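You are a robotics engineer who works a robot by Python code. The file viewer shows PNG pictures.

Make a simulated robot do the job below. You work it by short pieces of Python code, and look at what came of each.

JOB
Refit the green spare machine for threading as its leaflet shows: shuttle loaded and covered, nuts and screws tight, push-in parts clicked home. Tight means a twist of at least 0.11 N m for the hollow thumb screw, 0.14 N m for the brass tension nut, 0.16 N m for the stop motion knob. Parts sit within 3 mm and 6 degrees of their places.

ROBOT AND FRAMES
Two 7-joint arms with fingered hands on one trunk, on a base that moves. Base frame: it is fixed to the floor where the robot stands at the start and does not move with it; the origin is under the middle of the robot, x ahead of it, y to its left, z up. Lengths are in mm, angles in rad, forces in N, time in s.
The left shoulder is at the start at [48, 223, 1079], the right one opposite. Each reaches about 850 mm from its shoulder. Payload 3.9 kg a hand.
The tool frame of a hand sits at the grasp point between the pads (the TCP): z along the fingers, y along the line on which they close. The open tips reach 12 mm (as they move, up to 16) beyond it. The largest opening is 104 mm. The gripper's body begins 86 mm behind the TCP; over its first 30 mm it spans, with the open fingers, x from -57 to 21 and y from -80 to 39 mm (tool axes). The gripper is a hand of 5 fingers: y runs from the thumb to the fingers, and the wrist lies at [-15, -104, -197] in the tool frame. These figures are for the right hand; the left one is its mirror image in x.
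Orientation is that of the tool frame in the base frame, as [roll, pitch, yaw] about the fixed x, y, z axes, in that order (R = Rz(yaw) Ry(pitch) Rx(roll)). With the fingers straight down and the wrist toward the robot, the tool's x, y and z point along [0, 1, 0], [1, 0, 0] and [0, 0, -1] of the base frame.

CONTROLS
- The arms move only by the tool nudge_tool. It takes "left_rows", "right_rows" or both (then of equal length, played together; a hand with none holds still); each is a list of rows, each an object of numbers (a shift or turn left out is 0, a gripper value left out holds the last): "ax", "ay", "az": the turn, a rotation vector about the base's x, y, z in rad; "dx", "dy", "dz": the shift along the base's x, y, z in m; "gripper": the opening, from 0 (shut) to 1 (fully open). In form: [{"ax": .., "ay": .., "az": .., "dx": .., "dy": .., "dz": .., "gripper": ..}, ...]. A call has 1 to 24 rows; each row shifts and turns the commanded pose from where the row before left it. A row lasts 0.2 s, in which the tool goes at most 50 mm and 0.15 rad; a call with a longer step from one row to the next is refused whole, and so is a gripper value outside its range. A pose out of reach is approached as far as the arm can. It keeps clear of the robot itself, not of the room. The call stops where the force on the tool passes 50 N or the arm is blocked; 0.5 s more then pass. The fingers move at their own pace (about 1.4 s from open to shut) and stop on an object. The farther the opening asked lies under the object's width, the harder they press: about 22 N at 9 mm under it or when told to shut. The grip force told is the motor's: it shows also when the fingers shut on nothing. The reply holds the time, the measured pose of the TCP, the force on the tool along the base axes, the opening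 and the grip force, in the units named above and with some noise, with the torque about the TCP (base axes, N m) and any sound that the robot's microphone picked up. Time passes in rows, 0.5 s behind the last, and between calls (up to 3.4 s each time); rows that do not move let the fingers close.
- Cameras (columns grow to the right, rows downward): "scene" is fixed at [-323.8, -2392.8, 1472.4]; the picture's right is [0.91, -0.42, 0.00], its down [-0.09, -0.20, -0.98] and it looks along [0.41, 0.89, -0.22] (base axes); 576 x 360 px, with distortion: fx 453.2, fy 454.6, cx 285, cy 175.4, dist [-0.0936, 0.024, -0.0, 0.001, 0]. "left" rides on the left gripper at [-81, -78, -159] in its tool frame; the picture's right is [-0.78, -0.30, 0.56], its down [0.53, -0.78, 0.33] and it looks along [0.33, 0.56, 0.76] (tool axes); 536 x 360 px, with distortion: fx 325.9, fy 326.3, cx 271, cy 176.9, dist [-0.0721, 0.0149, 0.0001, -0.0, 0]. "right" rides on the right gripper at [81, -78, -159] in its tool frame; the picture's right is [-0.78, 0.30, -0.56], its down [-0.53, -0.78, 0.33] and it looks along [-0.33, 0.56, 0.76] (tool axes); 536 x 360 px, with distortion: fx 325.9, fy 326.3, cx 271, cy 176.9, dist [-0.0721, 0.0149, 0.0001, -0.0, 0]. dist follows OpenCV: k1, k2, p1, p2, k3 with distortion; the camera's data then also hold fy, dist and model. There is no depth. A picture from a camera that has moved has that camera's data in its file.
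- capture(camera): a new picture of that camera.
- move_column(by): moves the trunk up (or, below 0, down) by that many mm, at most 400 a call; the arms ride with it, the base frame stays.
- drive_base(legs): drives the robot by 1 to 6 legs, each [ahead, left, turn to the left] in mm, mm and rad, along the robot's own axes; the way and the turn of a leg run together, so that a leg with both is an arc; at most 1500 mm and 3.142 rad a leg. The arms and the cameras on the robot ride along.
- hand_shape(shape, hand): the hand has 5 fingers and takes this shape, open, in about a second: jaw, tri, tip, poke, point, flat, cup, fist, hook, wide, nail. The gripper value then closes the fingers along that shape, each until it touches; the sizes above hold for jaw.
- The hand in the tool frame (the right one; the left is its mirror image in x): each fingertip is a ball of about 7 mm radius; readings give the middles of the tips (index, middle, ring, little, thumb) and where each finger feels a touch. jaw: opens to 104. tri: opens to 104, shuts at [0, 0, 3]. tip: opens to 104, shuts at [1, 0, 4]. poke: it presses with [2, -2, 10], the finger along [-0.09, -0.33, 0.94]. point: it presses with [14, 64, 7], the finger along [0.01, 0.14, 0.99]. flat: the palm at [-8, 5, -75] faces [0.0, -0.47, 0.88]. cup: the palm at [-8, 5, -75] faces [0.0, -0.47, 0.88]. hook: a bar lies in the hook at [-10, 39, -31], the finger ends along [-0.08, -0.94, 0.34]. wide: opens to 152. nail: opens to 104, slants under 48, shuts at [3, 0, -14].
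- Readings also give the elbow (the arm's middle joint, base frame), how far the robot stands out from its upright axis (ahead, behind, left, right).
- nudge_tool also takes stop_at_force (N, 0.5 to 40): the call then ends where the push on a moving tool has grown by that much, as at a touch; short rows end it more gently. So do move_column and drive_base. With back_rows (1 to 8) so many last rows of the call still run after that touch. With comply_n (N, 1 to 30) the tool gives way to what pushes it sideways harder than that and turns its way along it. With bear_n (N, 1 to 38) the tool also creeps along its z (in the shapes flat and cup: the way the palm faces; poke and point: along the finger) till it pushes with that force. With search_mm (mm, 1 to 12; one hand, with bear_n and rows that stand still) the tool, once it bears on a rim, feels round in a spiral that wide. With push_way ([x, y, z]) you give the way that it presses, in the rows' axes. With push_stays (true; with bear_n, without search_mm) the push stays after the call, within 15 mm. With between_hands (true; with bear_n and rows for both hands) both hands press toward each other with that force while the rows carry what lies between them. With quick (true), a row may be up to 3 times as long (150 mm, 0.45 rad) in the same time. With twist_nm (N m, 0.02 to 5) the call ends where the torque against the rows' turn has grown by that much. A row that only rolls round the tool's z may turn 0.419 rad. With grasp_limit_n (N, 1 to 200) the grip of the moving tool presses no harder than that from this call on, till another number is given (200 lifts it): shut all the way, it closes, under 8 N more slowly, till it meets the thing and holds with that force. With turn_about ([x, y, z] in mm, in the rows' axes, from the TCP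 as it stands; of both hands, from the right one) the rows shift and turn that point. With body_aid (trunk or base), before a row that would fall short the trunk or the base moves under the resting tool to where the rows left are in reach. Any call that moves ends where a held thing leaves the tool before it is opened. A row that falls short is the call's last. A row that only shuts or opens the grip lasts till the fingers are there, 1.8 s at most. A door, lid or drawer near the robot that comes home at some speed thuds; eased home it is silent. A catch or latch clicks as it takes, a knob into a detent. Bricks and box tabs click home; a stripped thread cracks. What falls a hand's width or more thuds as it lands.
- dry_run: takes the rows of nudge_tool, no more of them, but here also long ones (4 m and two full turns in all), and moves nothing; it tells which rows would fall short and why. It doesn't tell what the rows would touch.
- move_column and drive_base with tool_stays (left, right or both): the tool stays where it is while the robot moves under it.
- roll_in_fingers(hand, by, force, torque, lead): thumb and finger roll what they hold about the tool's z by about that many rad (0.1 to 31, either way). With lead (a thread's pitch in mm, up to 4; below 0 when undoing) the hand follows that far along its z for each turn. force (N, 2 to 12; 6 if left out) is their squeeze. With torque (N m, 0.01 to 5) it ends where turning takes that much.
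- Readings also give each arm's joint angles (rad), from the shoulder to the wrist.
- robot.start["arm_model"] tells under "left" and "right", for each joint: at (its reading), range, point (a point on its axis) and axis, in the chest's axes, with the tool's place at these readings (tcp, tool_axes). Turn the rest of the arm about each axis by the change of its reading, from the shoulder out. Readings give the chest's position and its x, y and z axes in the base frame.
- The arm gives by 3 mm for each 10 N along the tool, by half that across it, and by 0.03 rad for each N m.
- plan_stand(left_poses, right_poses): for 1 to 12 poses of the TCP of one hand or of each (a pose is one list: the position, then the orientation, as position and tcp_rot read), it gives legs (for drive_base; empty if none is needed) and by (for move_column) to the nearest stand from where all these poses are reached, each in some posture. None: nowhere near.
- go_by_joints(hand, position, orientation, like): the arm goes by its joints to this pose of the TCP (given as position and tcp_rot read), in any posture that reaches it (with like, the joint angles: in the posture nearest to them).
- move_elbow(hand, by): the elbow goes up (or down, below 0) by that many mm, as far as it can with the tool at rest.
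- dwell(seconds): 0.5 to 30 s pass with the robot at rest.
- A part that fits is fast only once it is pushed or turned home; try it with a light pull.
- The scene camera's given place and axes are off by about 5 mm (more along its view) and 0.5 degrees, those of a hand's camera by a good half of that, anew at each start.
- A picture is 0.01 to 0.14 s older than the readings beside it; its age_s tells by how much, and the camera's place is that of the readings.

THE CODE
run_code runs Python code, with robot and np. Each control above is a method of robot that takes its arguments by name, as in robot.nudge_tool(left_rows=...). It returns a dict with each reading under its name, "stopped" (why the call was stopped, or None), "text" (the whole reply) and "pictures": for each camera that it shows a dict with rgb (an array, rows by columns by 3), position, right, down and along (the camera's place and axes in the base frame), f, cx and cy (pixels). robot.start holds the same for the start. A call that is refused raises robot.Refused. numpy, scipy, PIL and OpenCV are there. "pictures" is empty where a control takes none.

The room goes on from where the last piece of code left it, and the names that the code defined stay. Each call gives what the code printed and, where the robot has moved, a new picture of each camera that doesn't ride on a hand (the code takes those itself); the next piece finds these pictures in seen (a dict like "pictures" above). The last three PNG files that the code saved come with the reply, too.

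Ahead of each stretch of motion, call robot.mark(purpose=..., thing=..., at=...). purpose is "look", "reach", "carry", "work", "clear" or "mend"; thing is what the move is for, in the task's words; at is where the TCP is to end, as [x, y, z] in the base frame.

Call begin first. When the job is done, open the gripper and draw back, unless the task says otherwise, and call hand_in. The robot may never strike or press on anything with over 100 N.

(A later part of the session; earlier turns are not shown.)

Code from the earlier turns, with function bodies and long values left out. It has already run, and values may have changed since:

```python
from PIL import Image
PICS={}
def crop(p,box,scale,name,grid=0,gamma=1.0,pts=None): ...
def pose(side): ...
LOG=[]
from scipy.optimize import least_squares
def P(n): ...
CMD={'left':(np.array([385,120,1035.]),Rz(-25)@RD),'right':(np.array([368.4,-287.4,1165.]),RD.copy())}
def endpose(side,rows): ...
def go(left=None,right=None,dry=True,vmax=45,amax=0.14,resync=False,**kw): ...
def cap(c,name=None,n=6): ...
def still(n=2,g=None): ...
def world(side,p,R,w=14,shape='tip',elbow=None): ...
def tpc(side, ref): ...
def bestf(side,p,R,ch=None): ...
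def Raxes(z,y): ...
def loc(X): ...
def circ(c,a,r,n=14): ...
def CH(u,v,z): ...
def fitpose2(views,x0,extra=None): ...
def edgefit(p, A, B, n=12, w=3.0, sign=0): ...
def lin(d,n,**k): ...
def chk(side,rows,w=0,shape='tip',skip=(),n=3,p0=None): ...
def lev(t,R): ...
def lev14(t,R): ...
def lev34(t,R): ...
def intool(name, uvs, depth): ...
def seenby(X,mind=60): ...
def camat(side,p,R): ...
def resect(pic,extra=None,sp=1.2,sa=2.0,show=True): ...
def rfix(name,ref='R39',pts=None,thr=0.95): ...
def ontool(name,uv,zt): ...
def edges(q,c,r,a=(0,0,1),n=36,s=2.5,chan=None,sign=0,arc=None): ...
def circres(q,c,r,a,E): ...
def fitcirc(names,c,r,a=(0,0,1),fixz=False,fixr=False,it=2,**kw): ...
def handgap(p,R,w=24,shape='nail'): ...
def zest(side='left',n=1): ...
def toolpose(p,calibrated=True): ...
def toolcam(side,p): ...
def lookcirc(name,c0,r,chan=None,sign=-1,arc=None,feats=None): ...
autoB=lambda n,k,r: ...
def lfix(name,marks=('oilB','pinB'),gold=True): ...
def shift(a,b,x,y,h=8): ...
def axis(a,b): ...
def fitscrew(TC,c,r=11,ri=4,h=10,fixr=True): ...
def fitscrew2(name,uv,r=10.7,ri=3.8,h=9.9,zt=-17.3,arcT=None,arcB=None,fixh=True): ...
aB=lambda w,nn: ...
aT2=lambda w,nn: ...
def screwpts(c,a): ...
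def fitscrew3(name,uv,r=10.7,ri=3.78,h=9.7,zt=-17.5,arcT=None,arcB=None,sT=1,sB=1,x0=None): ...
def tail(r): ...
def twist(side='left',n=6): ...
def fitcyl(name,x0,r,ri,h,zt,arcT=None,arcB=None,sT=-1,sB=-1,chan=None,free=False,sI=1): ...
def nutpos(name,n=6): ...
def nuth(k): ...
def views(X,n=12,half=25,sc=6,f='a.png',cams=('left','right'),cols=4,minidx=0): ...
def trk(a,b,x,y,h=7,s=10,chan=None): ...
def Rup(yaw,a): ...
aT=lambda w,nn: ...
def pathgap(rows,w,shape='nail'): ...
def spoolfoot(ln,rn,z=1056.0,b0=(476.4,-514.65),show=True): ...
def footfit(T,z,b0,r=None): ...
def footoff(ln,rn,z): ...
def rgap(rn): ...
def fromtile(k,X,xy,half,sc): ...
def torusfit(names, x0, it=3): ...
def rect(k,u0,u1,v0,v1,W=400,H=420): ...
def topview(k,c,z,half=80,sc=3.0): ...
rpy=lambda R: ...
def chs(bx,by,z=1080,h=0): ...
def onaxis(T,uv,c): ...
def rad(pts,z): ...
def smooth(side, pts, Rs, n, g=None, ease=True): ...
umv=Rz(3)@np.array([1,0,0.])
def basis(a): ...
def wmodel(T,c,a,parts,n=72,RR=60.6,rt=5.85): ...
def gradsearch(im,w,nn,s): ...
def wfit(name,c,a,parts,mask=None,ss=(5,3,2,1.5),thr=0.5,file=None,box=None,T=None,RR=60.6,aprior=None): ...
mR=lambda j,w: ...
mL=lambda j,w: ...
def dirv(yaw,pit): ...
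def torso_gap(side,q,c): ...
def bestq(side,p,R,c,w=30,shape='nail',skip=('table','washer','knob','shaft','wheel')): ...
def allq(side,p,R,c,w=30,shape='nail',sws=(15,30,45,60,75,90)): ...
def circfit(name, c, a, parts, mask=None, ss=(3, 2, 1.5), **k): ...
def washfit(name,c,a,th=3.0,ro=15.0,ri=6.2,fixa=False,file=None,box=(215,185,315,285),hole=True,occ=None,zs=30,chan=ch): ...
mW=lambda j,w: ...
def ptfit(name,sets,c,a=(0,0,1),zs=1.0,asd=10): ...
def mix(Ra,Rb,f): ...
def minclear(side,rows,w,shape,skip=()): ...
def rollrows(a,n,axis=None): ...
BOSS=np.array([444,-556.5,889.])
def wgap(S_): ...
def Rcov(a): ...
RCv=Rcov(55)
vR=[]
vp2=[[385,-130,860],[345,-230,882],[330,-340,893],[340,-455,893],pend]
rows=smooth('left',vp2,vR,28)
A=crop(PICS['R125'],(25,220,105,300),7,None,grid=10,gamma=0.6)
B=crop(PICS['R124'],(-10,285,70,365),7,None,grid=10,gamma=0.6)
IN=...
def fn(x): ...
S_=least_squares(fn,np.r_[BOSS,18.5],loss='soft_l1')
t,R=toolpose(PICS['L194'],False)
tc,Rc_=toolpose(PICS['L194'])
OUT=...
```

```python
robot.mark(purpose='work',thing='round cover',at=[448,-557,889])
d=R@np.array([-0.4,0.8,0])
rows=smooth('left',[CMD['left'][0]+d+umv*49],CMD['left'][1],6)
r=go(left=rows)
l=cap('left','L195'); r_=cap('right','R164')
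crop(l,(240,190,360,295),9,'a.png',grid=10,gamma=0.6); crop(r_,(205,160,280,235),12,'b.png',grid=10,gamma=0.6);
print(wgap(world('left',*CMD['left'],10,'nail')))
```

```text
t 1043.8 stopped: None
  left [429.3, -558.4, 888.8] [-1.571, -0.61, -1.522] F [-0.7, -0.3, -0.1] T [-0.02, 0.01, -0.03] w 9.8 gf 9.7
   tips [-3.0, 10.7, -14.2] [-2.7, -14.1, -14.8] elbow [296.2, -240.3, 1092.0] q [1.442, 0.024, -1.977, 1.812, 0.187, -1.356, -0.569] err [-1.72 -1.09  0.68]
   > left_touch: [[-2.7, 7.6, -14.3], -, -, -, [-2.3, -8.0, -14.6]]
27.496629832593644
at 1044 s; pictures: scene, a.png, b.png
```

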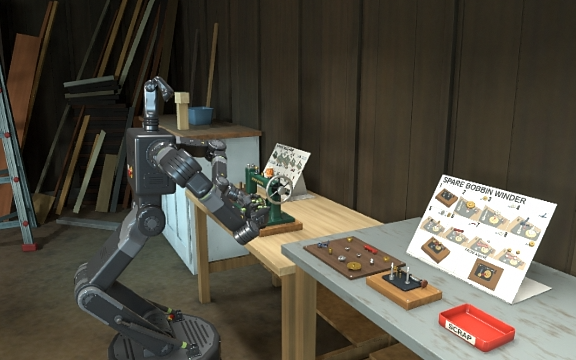

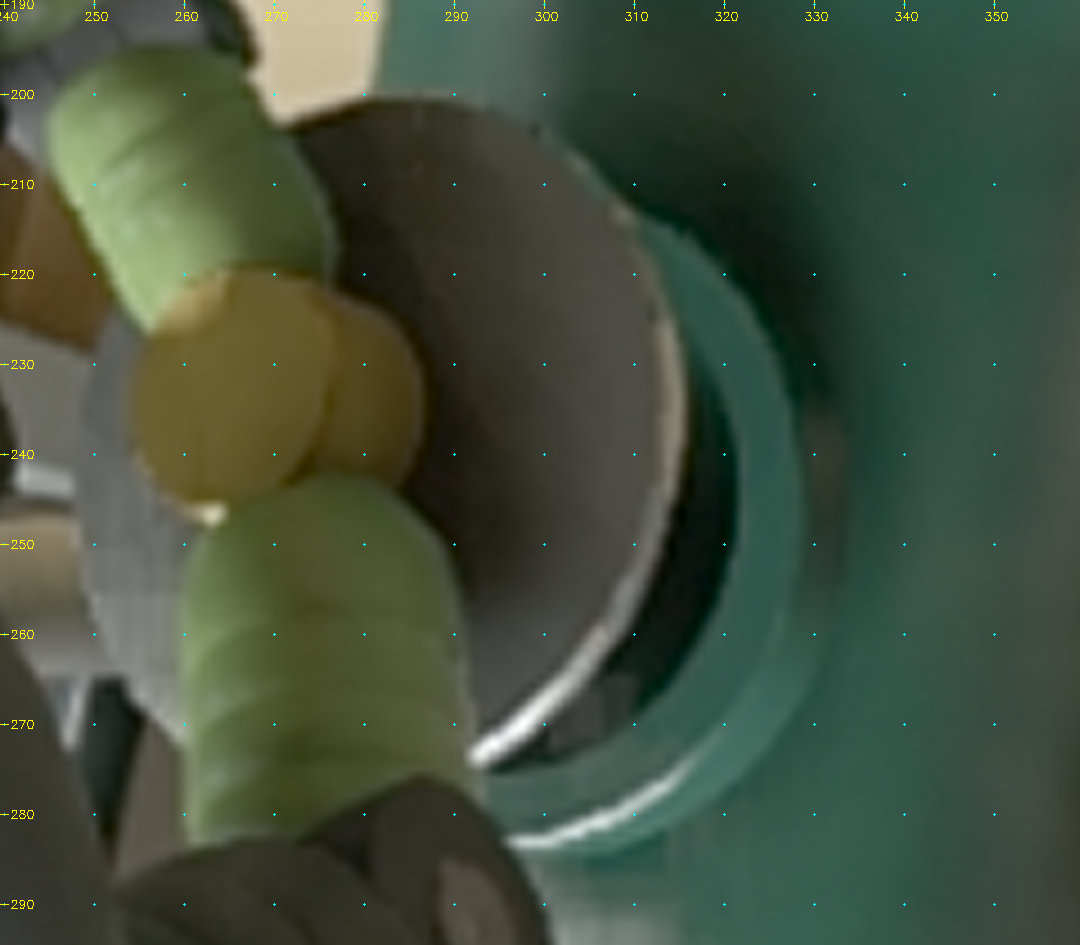

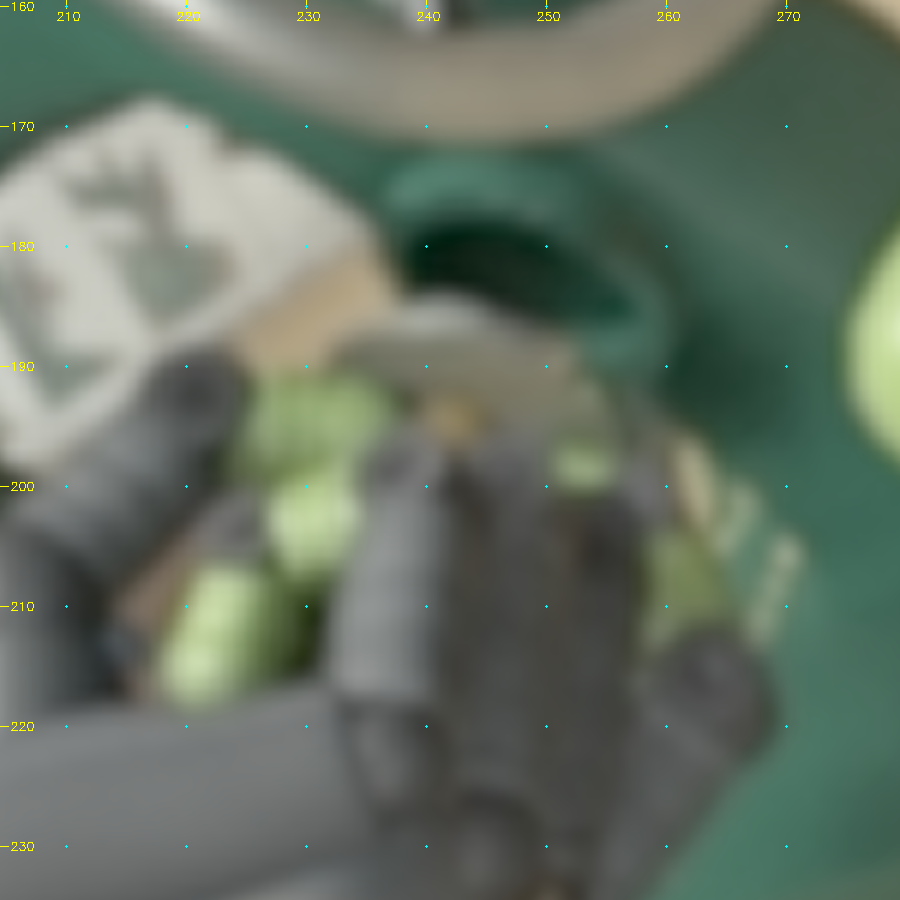

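```python
t2,R2=toolpose(PICS['L195'],False); print((t2-t)@umv,(np.array(PICS['L195']['tcp'])-PICS['L194']['tcp'])@umv)
sets=[(0,17.4,[(316,225),(320,234),(321.6,244),(320,256),(315,266),(306,273.3),(296,275.5)]),(0,22,[(311,213),(320,221),(326,232),(328.6,245),(326.5,259),(321,270),(313,278),(304,282),(297,283)])]
for z in(12,13.5,15): ptfit('L195',sets,[-4,-1,z],R2.T@umv,zs=0.05,asd=0.3)
ptfit('L195',sets,[-4,-1,14],R2.T@umv,zs=10,asd=0.3)
cov=[(0,21.9,[(272,202.8),(285,200),(298,203),(308,213),(312.5,226),(313.3,238),(310.5,252),(302.5,265.5),(293,272),(258,271),(250,258),(247.5,245),(249,229)]),(2.5,22,[(316,236),(313.5,250),(307,263)]),(-12.4,7.35,[(254,235),(258,224),(267,219.5),(274,223.5),(276,232),(273,241),(262,246.3),(256.5,243)])]
for z in(-8,-7,-6): ptfit('L195',cov,[-4,-1,z],zs=0.05)
```

```text
48.005845084015334 47.586677173946796
L195 c [-2.74 -2.16 12.01] axis [-0. -0.  1.] rms px 0.60
L195 c [-2.22 -1.68 13.51] axis [-0. -0.  1.] rms px 0.55
L195 c [-1.71 -1.2  15.  ] axis [-0. -0.  1.] rms px 0.51
L195 c [-0.97 -0.51 17.17] axis [-0. -0.  1.] rms px 0.49
L195 c [-4.11 -1.44 -7.98] axis [-0.02 -0.03  1.  ] rms px 0.43
L195 c [-3.61 -0.94 -7.  ] axis [-0.01 -0.02  1.  ] rms px 0.39
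L195 c [-3.12 -0.43 -6.01] axis [-0.01 -0.01  1.  ] rms px 0.40
at 1044 s; pictures: none, as the robot has not moved
```

```python
PC0=CMD['left'][0].copy(); d=R2@np.array([1.7,-0.35,0])
r=go(left=lin(umv*7+d,2)+lin(umv*16,10),stop_at_force=4)
print('advance',(pose('left')[0]-PC0)@umv)
l=cap('left','L196'); r_=cap('right','R165')
crop(l,(240,190,360,295),9,'a.png',grid=10,gamma=0.6); crop(r_,(205,160,280,235),12,'b.png',grid=10,gamma=0.6);
```

```text
t 1046.3 stopped: stopped in row 10 (left hand): the force on the tool changed by as much as was asked; the commanded pose now lies on the row's line, as far along as the tool got
  left [444.0, -558.2, 889.4] [-1.57, -0.61, -1.524] F [-2.6, 0.2, -2.7] T [0.01, -0.03, -0.04] w 9.7 gf 10.3
   tips [-3.0, 10.7, -14.2] [-1.8, -13.1, -16.0] elbow [294.6, -244.0, 1091.7] q [1.449, 0.033, -1.969, 1.772, 0.195, -1.309, -0.588] err [0. 0. 0.]
   > left_touch: [[-2.6, 7.5, -13.9], -, -, -, [-2.2, -8.9, -15.5]]
   > stopped in row 10 (left hand): the force on the tool changed by as much as was asked; the commanded pose now lies on the row's line, as far along as the tool got
advance 12.911560023565452
at 1046 s; pictures: scene, a.png, b.png
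```

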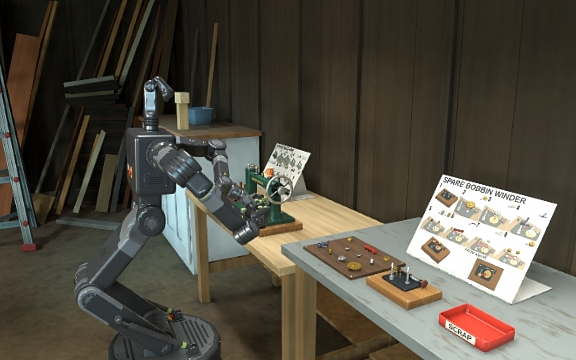

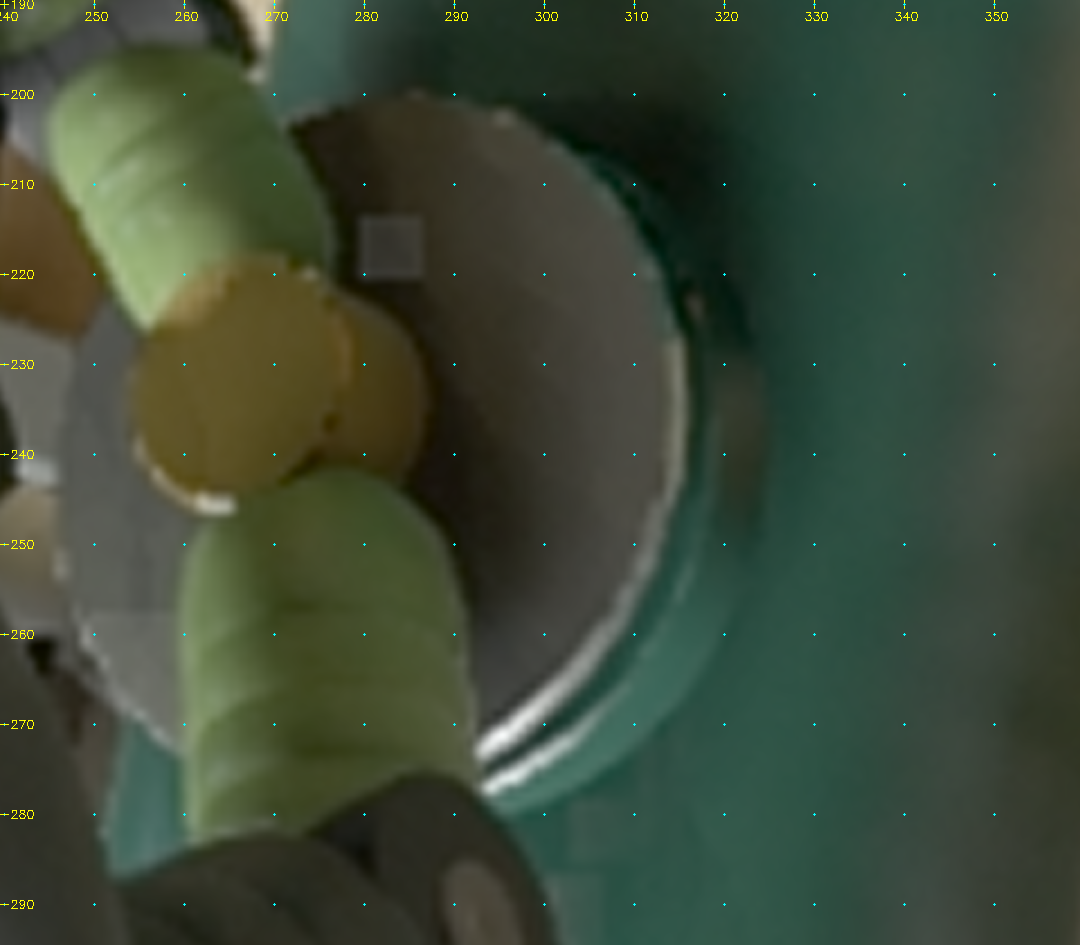

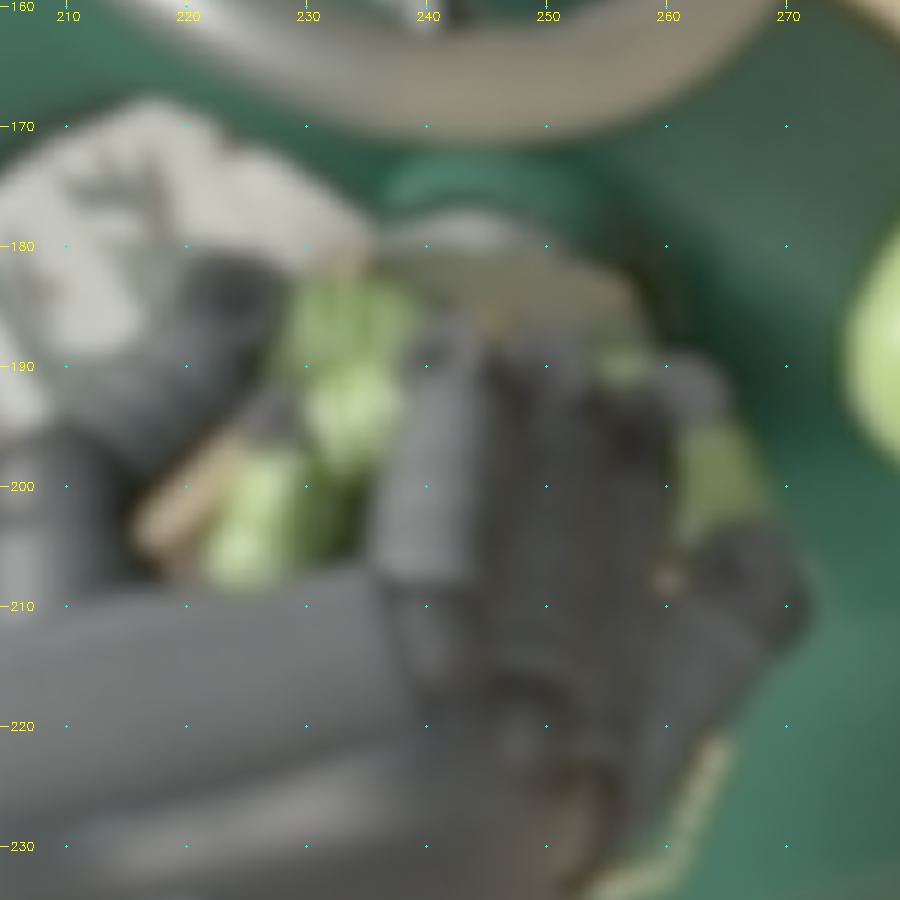

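```python
t3,R3=toolpose(PICS['L196'],False); print((t3-t2)@umv)
crop(PICS['L196'],(240,192,330,288),11,'a.png',grid=10,gamma=0.5)
ring=[(0,22,[(318.7,238),(316,255),(308.5,267),(300,274),(293.5,277.2),(316.5,222),(311,211)])]
for z in(0,1,2): ptfit('L196',ring,[-3,-1,z],R3.T@umv,zs=0.05,asd=0.3)
cov=[(0,21.9,[(272,203.3),(285,199.8),(298,203),(308,212),(313,226),(313.7,238),(310.5,252),(302.5,264.5),(293,271.2),(258,272),(248.5,259),(246,246),(247.5,229)]),(2.5,22,[(316,236),(313.5,250),(307,262.5)]),(-12.4,7.35,[(254,235),(258,223.5),(268,218),(276,222),(278.5,230),(275.5,239),(263,246.5),(256.5,242)])]
for z in(-9,-8,-7): ptfit('L196',cov,[-4,-1,z],zs=0.05,asd=20)
twist('left',3)
```

```text
15.097175963795362
L196 c [-3.5  -0.52 -0.  ] axis [-0. -0.  1.] rms px 0.35
L196 c [-3.15 -0.17  1.  ] axis [-0. -0.  1.] rms px 0.37
L196 c [-2.79  0.18  2.  ] axis [-0. -0.  1.] rms px 0.39
L196 c [-4.39 -1.68 -8.96] axis [ 0.05 -0.04  1.  ] rms px 0.59
L196 c [-3.9  -1.17 -7.98] axis [ 0.05 -0.03  1.  ] rms px 0.48
L196 c [-3.4  -0.67 -6.99] axis [ 0.06 -0.03  1.  ] rms px 0.42
t 1047.8 stopped: None
torque [[0.01, -0.05, -0.03], [0.01, -0.03, -0.01], [0.01, -0.04, -0.04]] mean [ 0.01 -0.04 -0.03] F [-2.33, 0.88, -2.2]
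at 1048 s; pictures: scene, a.png
```

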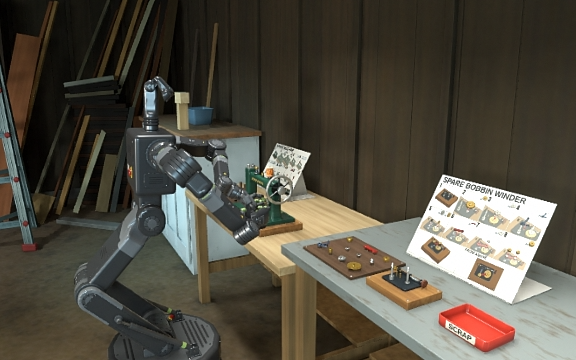

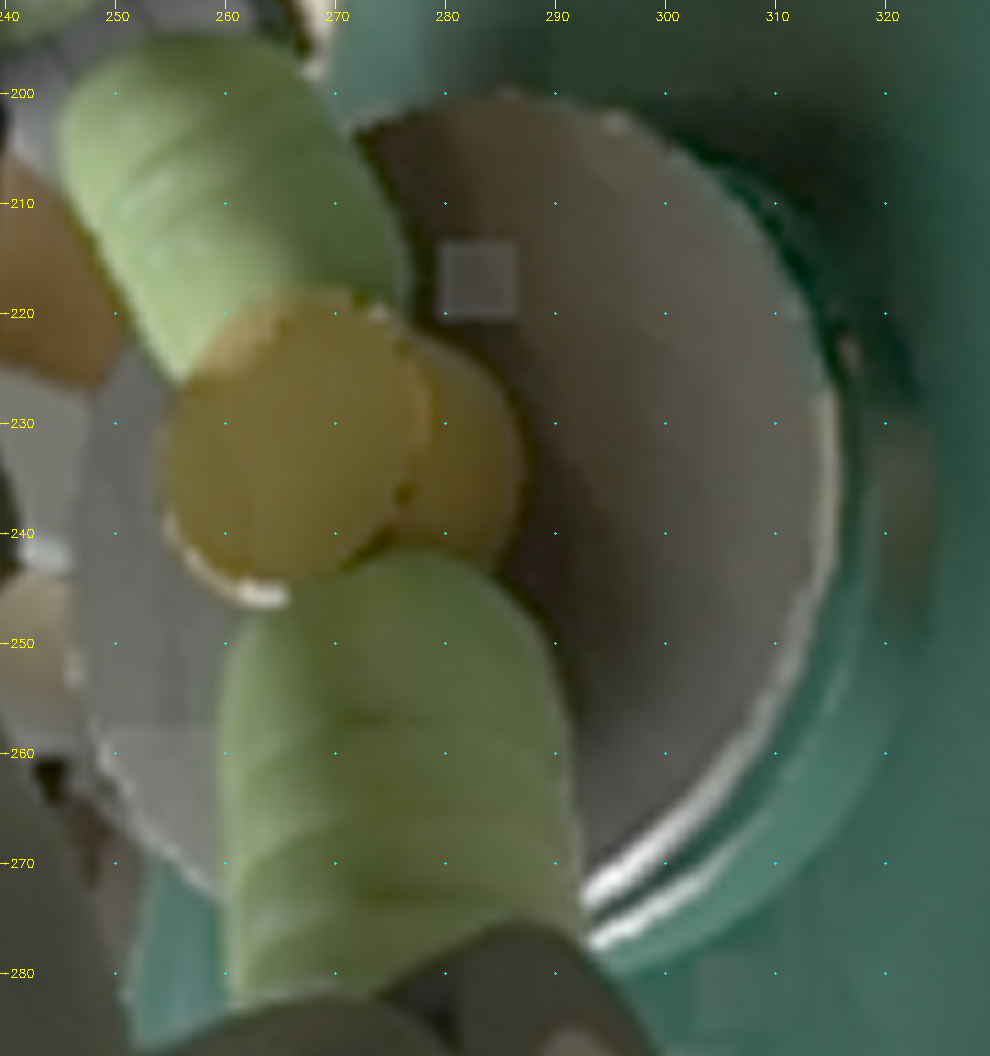

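```python
PC1=pose('left')[0]; d=R3@np.array([-1.05,0.6,0])
r=go(left=lin(d+umv*0.5,2)+lin(umv*8,8),stop_at_force=10)
print('advance',(pose('left')[0]-PC1)@umv)
l=cap('left','L197'); r_=cap('right','R166')
crop(l,(240,192,330,288),11,'a.png',grid=10,gamma=0.5); crop(r_,(205,160,280,235),12,'b.png',grid=10,gamma=0.6);
```

```text
t 1050.0 stopped: None
  left [449.1, -558.5, 888.9] [-1.572, -0.612, -1.525] F [-7.2, 0.1, 2.2] T [-0.01, 0.04, 0.03] w 10.1 gf 9.6
   tips [-3.4, 10.2, -15.0] [-3.0, -13.5, -15.4] elbow [297.1, -238.6, 1095.2] q [1.449, 0.037, -1.965, 1.758, 0.197, -1.292, -0.593] err [-3.36 -1.26  0.59]
   > left_touch: [[-4.0, 7.5, -13.0], -, -, -, [-1.7, -9.1, -14.6]]
   > heard: snap
advance 5.187639985099534
at 1050 s; pictures: scene, a.png, b.png
```

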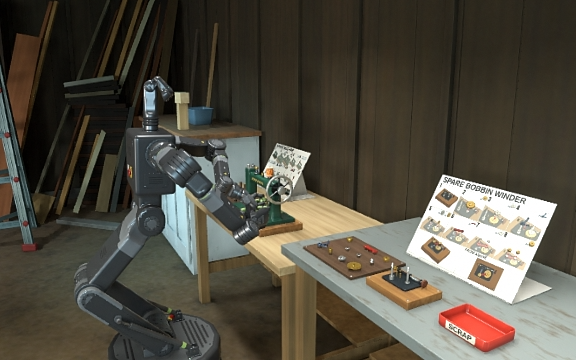

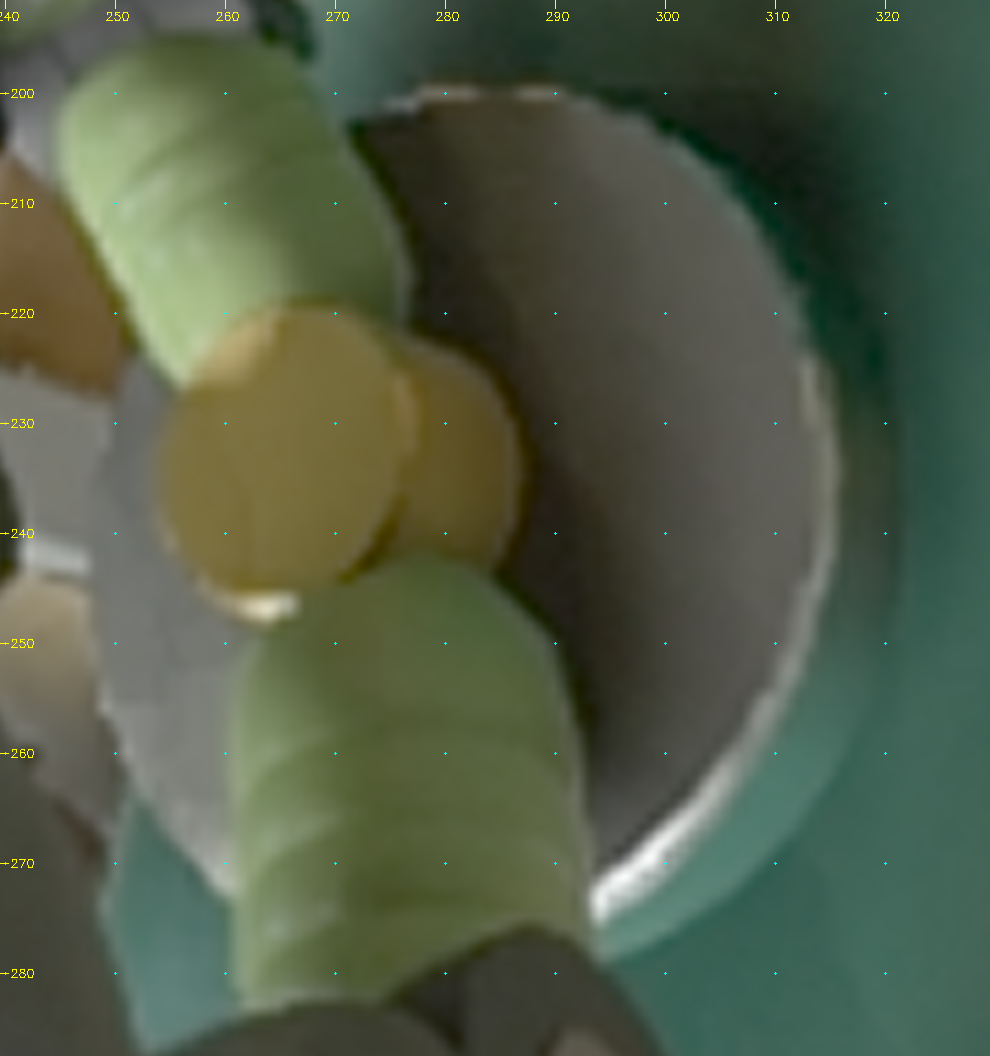

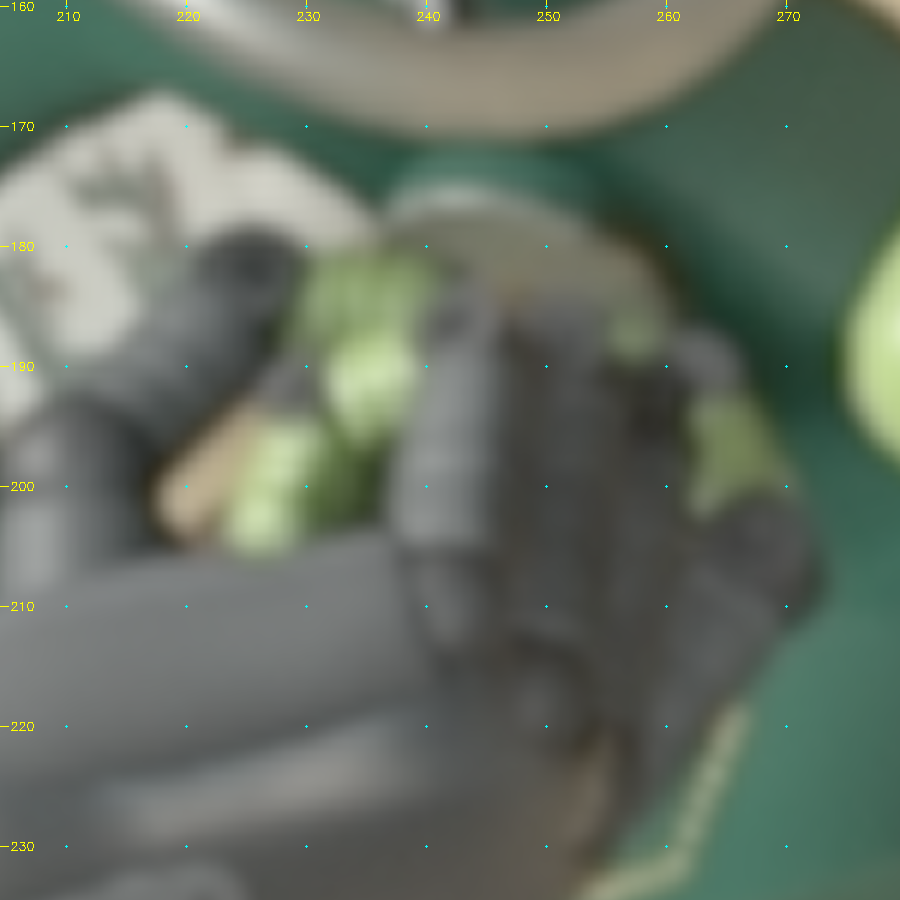

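```python
PC2=pose('left')[0]
r=go(left=lin(-umv*5.5,5)+still(3),dry=False)
print('moved',(pose('left')[0]-PC2)@umv)
l=cap('left','L198'); crop(l,(240,192,330,288),11,'a.png',grid=10,gamma=0.5);
```

```text
t 1051.7 stopped: None
  left [448.0, -557.2, 890.7] [-1.571, -0.61, -1.523] F [0.2, -1.1, 2.8] T [0.02, 0.03, -0.01] w 9.5 gf 10.3
   tips [-3.3, 10.4, -14.4] [-1.9, -14.1, -15.4] elbow [294.9, -240.0, 1092.6] q [1.447, 0.037, -1.965, 1.765, 0.195, -1.3, -0.592] err [1.03 0.33 2.39]
   > left_mean force: [-0.12, -1.24, 0.53]
   > left_touch: [[-3.1, 6.5, -14.1], -, -, -, [-1.3, -7.6, -15.1]]
   > right_mean force: [-0.44, 0.14, -0.16]
moved -1.0304557451142293
at 1052 s; pictures: scene, a.png
```

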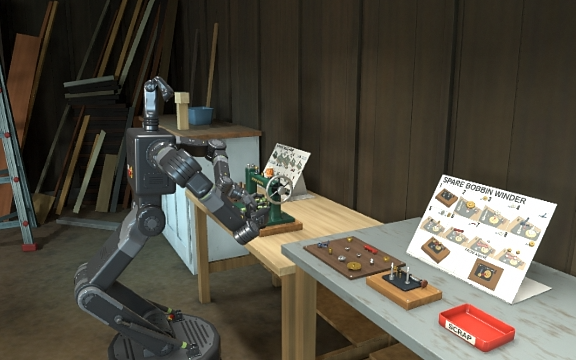

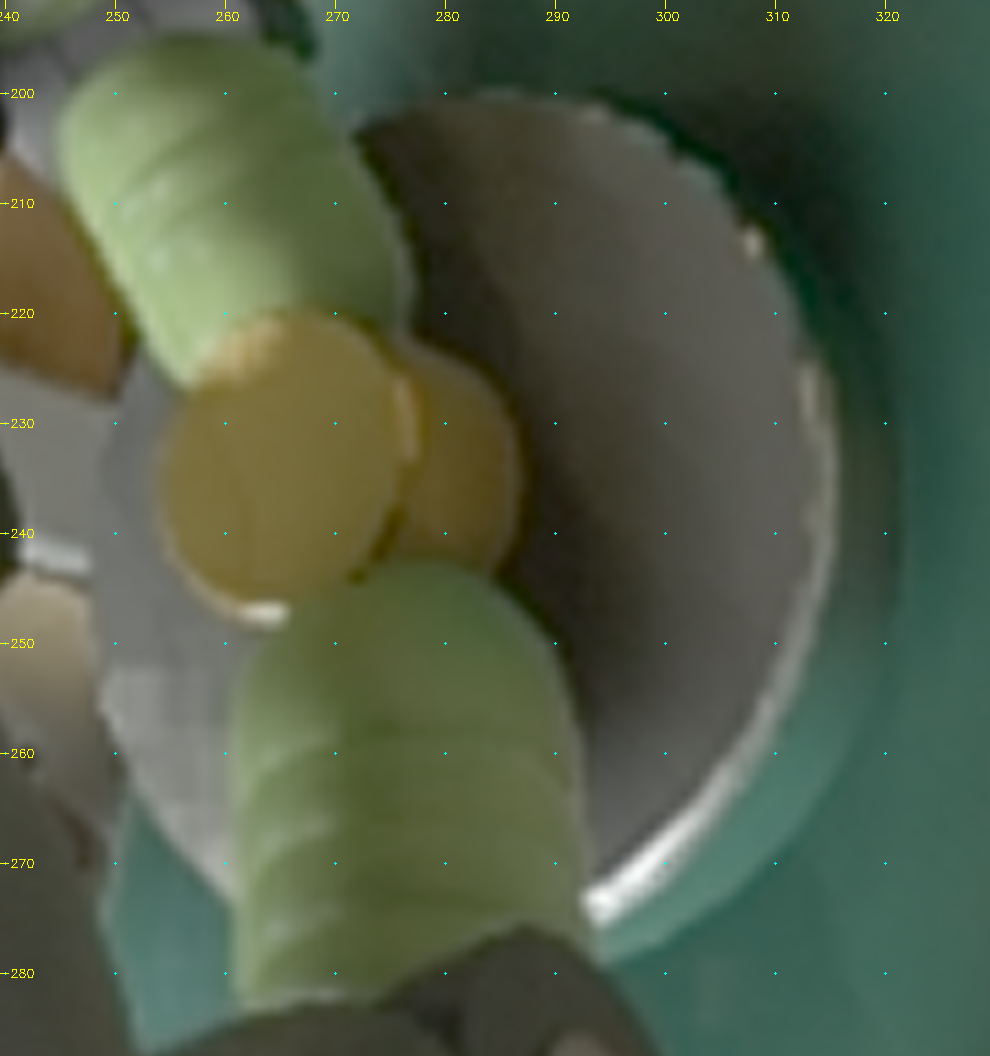

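```python
r=go(left=lin(-umv*2.2,3)+still(3),dry=False)
print('moved',(pose('left')[0]-PC2)@umv)
l=cap('left','L199'); crop(l,(240,192,330,288),11,'a.png',grid=10,gamma=0.5);
```

```text
t 1053.0 stopped: None
  left [448.1, -557.1, 889.1] [-1.57, -0.611, -1.522] F [2.7, -2.6, 1.3] T [-0.04, 0.0, 0.0] w 9.1 gf 10.0
   tips [-3.3, 10.4, -14.4] [-1.9, -14.1, -15.4] elbow [297.6, -238.8, 1092.3] q [1.445, 0.037, -1.965, 1.77, 0.192, -1.306, -0.59] err [3.33 0.55 0.79]
   > left_mean force: [3.45, -1.58, 1.51]
   > left_touch: [[-3.3, 5.8, -13.7], -, -, -, [-1.6, -8.1, -15.6]]
   > right_mean force: [-0.11, 0.53, 0.1]
moved -0.9253591960144536
at 1053 s; pictures: scene, a.png
```

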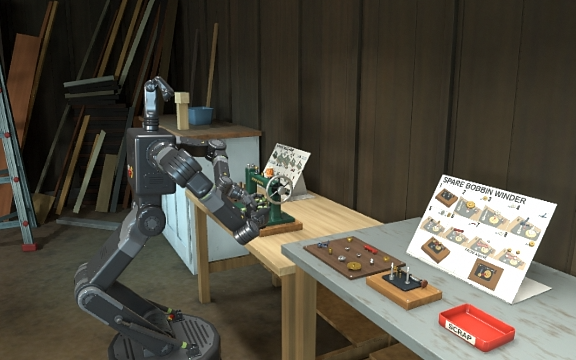

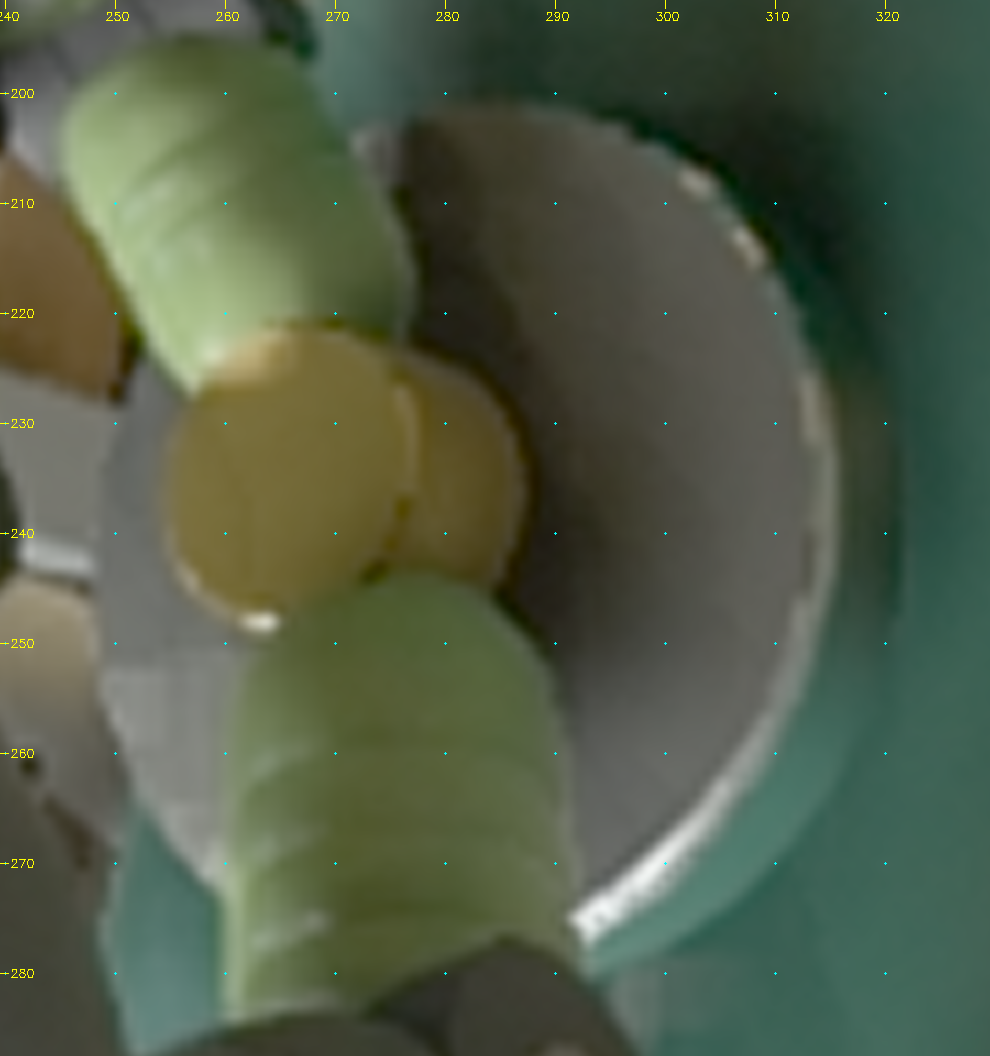

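```python
robot.mark(purpose='clear',thing='round cover',at=[330,-505,920])
p0=CMD['left'][0].copy()
rows=[dict(lin(umv*2.5,1)[0],gripper=0.3)]+still(1,0.34)+lin(-umv*14,2)
sv=CMD['left']; CMD['left']=endpose('left',rows); rows+=smooth('left',[p0-umv*55+[0,4,3],[330,-505,920]],RCv,8,g=0.45); CMD['left']=sv
if chk('left',rows,35,'nail',skip=('pillar',)):
    r=go(left=rows,grasp_limit_n=200)
    l=cap('left','L200'); r_=cap('right','R167'); s=cap('scene','S8',10)
    crop(l,(0,0,536,360),2,'a.png',gamma=0.8); crop(r_,(130,70,330,270),5,'b.png',gamma=0.7); crop(s,(215,150,325,245),9,'c.png')
```

```text
12 rows; least clearance [('wheel', (-7, 2)), ('bed', (16, 4)), ('arm', (21, 1)), ('spool', (25, 2)), ('felt', (26, 2))]
every row is in reach
t 1056.8 stopped: None
  left [333.1, -504.1, 922.2] [-1.571, -0.611, -1.518] F [1.2, 0.6, 0.2] T [0.0, 0.01, -0.02] w 46.8 gf 0.0
   tips [-1.5, 30.7, -14.2] [-1.1, -30.6, -14.2] elbow [297.9, -224.3, 1091.4] q [1.44, 0.089, -1.991, 2.229, 0.155, -1.714, -0.506] err [3.1 0.9 2.2]
at 1057 s; pictures: scene, a.png, b.png, c.png
```

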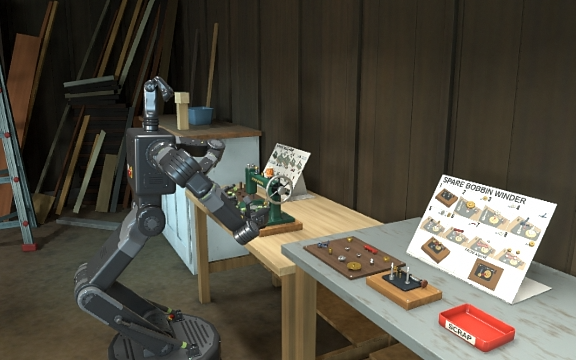

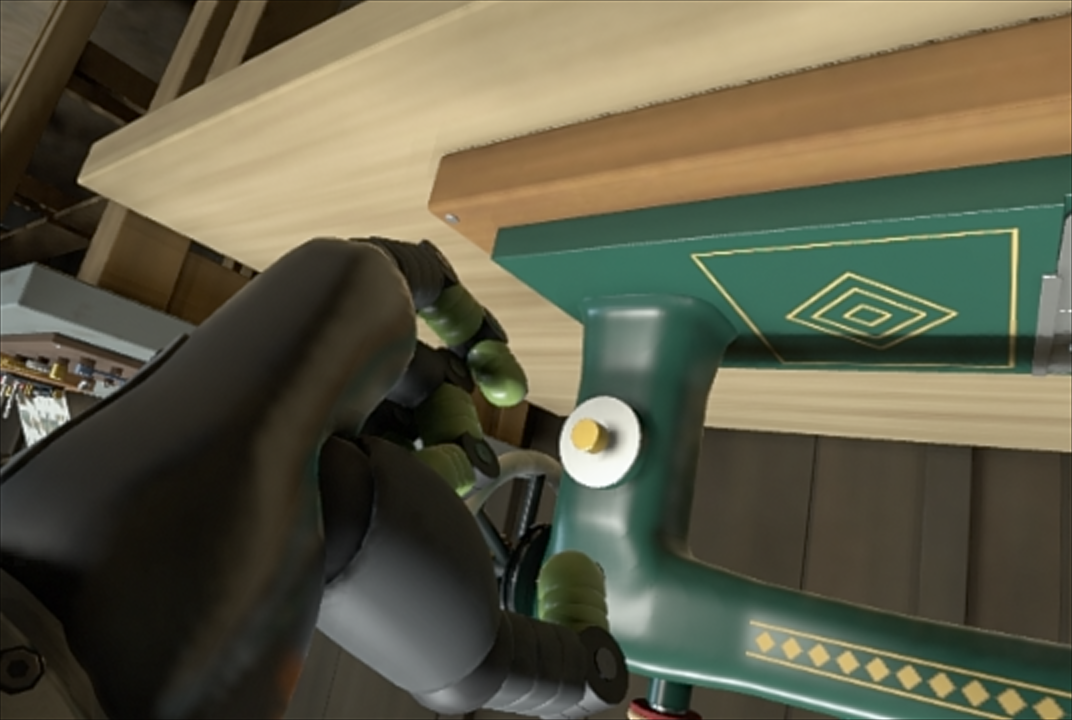

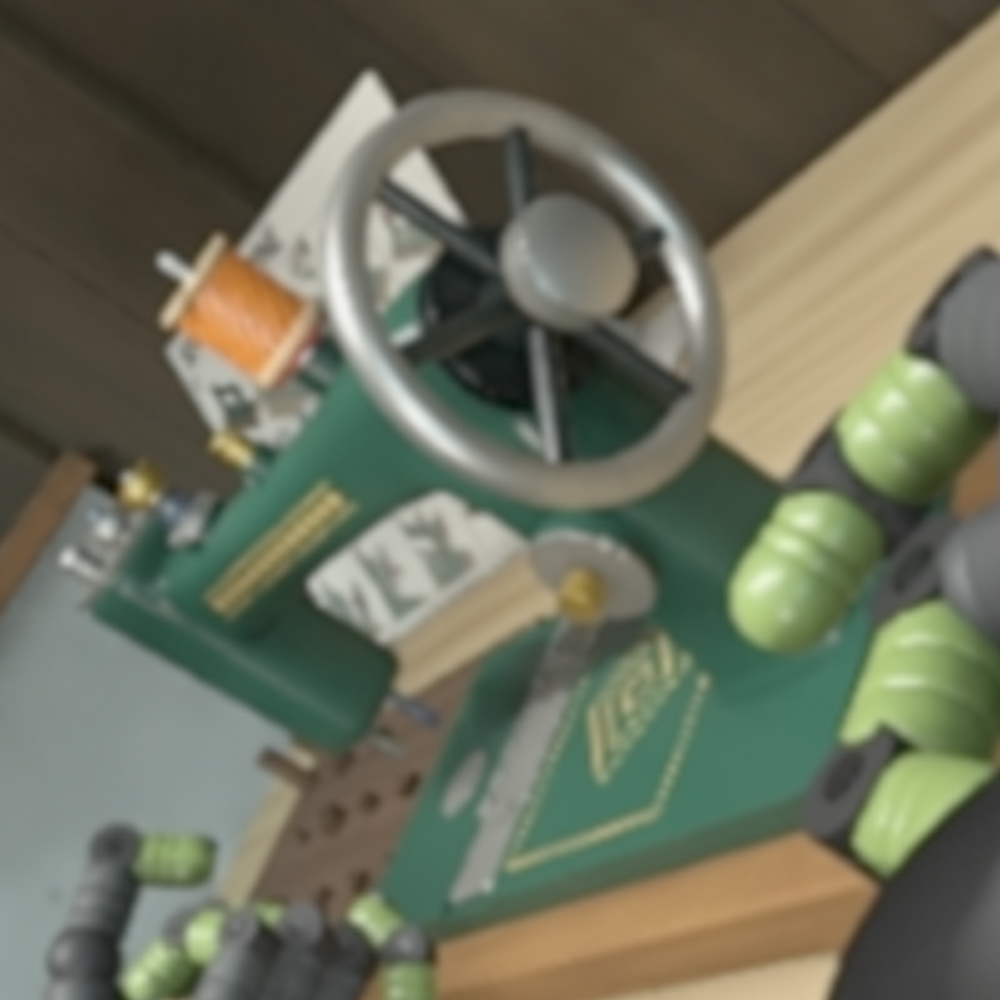

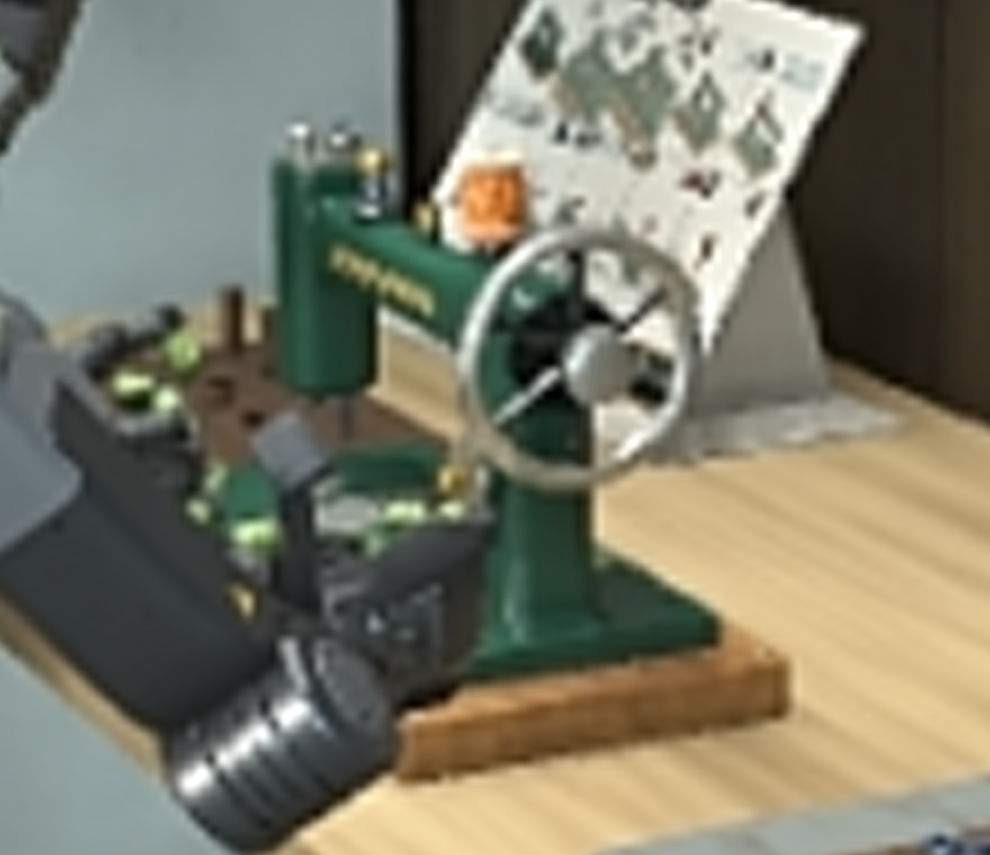

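```python
import ast
def parse(txt):
    d={}
    for l in txt.split('\n'):
        if ': ' in l:
            k,v=l.split(': ',1)
            try: d[k]=ast.literal_eval(v)
            except Exception: d[k]=v
    return d
for i,txt in enumerate(LOG):
    d=parse(txt); p=d.get('left_position')
    if p and 990<p[2]<1030 and (np.hypot(p[0]-468.5,p[1]+365)<12 or np.hypot(p[0]-476.4,p[1]+293.5)<12) and d.get('left_gripper_force',0)>5:
        print(i,d['clock'],'nut' if p[1]<-330 else 'scr','yaw',d['left_tcp_rot'][2],'T',d['left_ft_torque'],'F',d.get('left_mean force',d['left_wrist_force']),'gf',d['left_gripper_force'],[v[:40] for k,v in d.items() if k.startswith('stopped') or k=='heard'])
```

```text
157 373.1 scr yaw 0.418 T [-0.03, -0.06, -0.02] F [-0.5, -0.9, 0.1] gf 6.5 ['the force on the tool changed by as much']
162 467.5 scr yaw 0.103 T [0.0, -0.02, 0.01] F [-0.42, -0.57, 0.23] gf 12.3 []
163 472.6 scr yaw -0.285 T [0.02, -0.01, 0.15] F [-1.4, -0.9, 0.4] gf 16.3 ['the torque grew by the amount asked; the']
164 475.6 scr yaw -0.285 T [0.06, -0.03, 0.13] F [-1.68, -0.75, 1.23] gf 15.4 []
165 476.3 scr yaw -0.339 T [0.02, -0.02, 0.13] F [-2.8, -1.2, 0.6] gf 15.9 []
171 489.6 nut yaw 0.45 T [0.0, 0.01, -0.04] F [-0.4, 0.5, -0.1] gf 6.6 []
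172 492.5 nut yaw 0.449 T [-0.01, -0.03, 0.0] F [-0.5, -0.7, -0.2] gf 6.5 ['the force on the tool changed by as much']
179 608.5 nut yaw 0.604 T [0.0, 0.0, -0.07] F [-5.0, -3.2, -0.6] gf 19.9 []
180 611.7 nut yaw 0.121 T [-0.02, 0.04, -0.01] F [-3.9, -2.2, -0.5] gf 19.5 ['the held thing left the tool; the comman']
181 613.7 nut yaw 0.121 T [0.0, 0.0, -0.01] F [-1.8, -4.21, 0.22] gf 19.5 []
185 621.6 nut yaw 0.614 T [-0.02, -0.03, -0.01] F [0.83, -1.72, 0.16] gf 6.5 []
186 622.4 nut yaw 0.614 T [0.01, -0.02, 0.0] F [0.2, -1.2, 0.5] gf 15.1 []
187 628.2 nut yaw -0.181 T [-0.03, 0.0, 0.08] F [2.6, 0.2, -0.1] gf 16.2 []
188 630.2 nut yaw -0.181 T [-0.05, 0.0, 0.06] F [2.31, -0.4, 0.22] gf 16.1 []
189 635.0 nut yaw -0.742 T [0.02, 0.07, -0.04] F [4.1, -7.6, 0.2] gf 15.5 []
190 637.6 nut yaw -0.744 T [-0.01, 0.05, -0.01] F [3.49, -8.5, 0.02] gf 16.4 []
196 649.7 nut yaw 0.693 T [0.01, -0.05, 0.0] F [-2.08, -1.17, 0.36] gf 19.7 []
197 651.7 nut yaw 0.459 T [0.04, -0.01, 0.08] F [-1.2, -2.3, 0.7] gf 21.7 []
198 653.7 nut yaw 0.463 T [0.04, 0.0, 0.17] F [-1.63, -2.01, 0.55] gf 21.9 []
199 655.1 nut yaw 0.314 T [-0.01, -0.07, 0.13] F [-6.7, -2.6, 0.1] gf 21.5 []
200 659.1 nut yaw 0.312 T [0.02, -0.03, 0.1] F [-7.7, -1.97, 0.39] gf 21.7 []
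204 664.2 nut yaw 0.314 T [0.01, 0.02, 0.01] F [0.88, -1.04, 0.97] gf 20.1 []
205 665.7 nut yaw 0.062 T [-0.01, 0.01, 0.14] F [0.8, 2.0, 0.8] gf 22.0 ['the torque grew by the amount asked; the']
206 669.8 nut yaw 0.06 T [0.03, -0.03, 0.03] F [-1.32, 2.34, 1.14] gf 22.4 []
207 671.4 nut yaw -0.308 T [0.02, 0.02, 0.05] F [0.1, -0.6, 1.7] gf 22.2 []
208 672.9 nut yaw -0.31 T [0.01, -0.01, 0.07] F [0.23, -0.06, 2.23] gf 22.1 []
209 675.5 nut yaw -0.461 T [0.03, -0.01, 0.13] F [-0.4, 2.9, 1.1] gf 22.5 ['the torque grew by the amount asked; the']
210 679.5 nut yaw -0.459 T [0.0, 0.02, 0.13] F [-0.87, 2.6, 0.62] gf 22.2 []
211 680.2 nut yaw -0.51 T [0.0, 0.0, 0.17] F [-0.8, 2.4, 0.6] gf 22.2 []
212 684.2 nut yaw -0.51 T [0.05, 0.0, 0.14] F [-0.56, 1.87, 0.72] gf 21.9 []
217 693.6 nut yaw 0.658 T [-0.05, -0.01, -0.05] F [0.69, -0.94, 0.25] gf 7.4 []
218 695.1 nut yaw 0.102 T [-0.02, 0.0, 0.12] F [1.6, 0.0, 0.3] gf 19.3 []
219 697.1 nut yaw 0.101 T [-0.02, -0.03, 0.12] F [-4.53, 1.11, 0.68] gf 19.2 []
at 1057 s; pictures: none, as the robot has not moved
```

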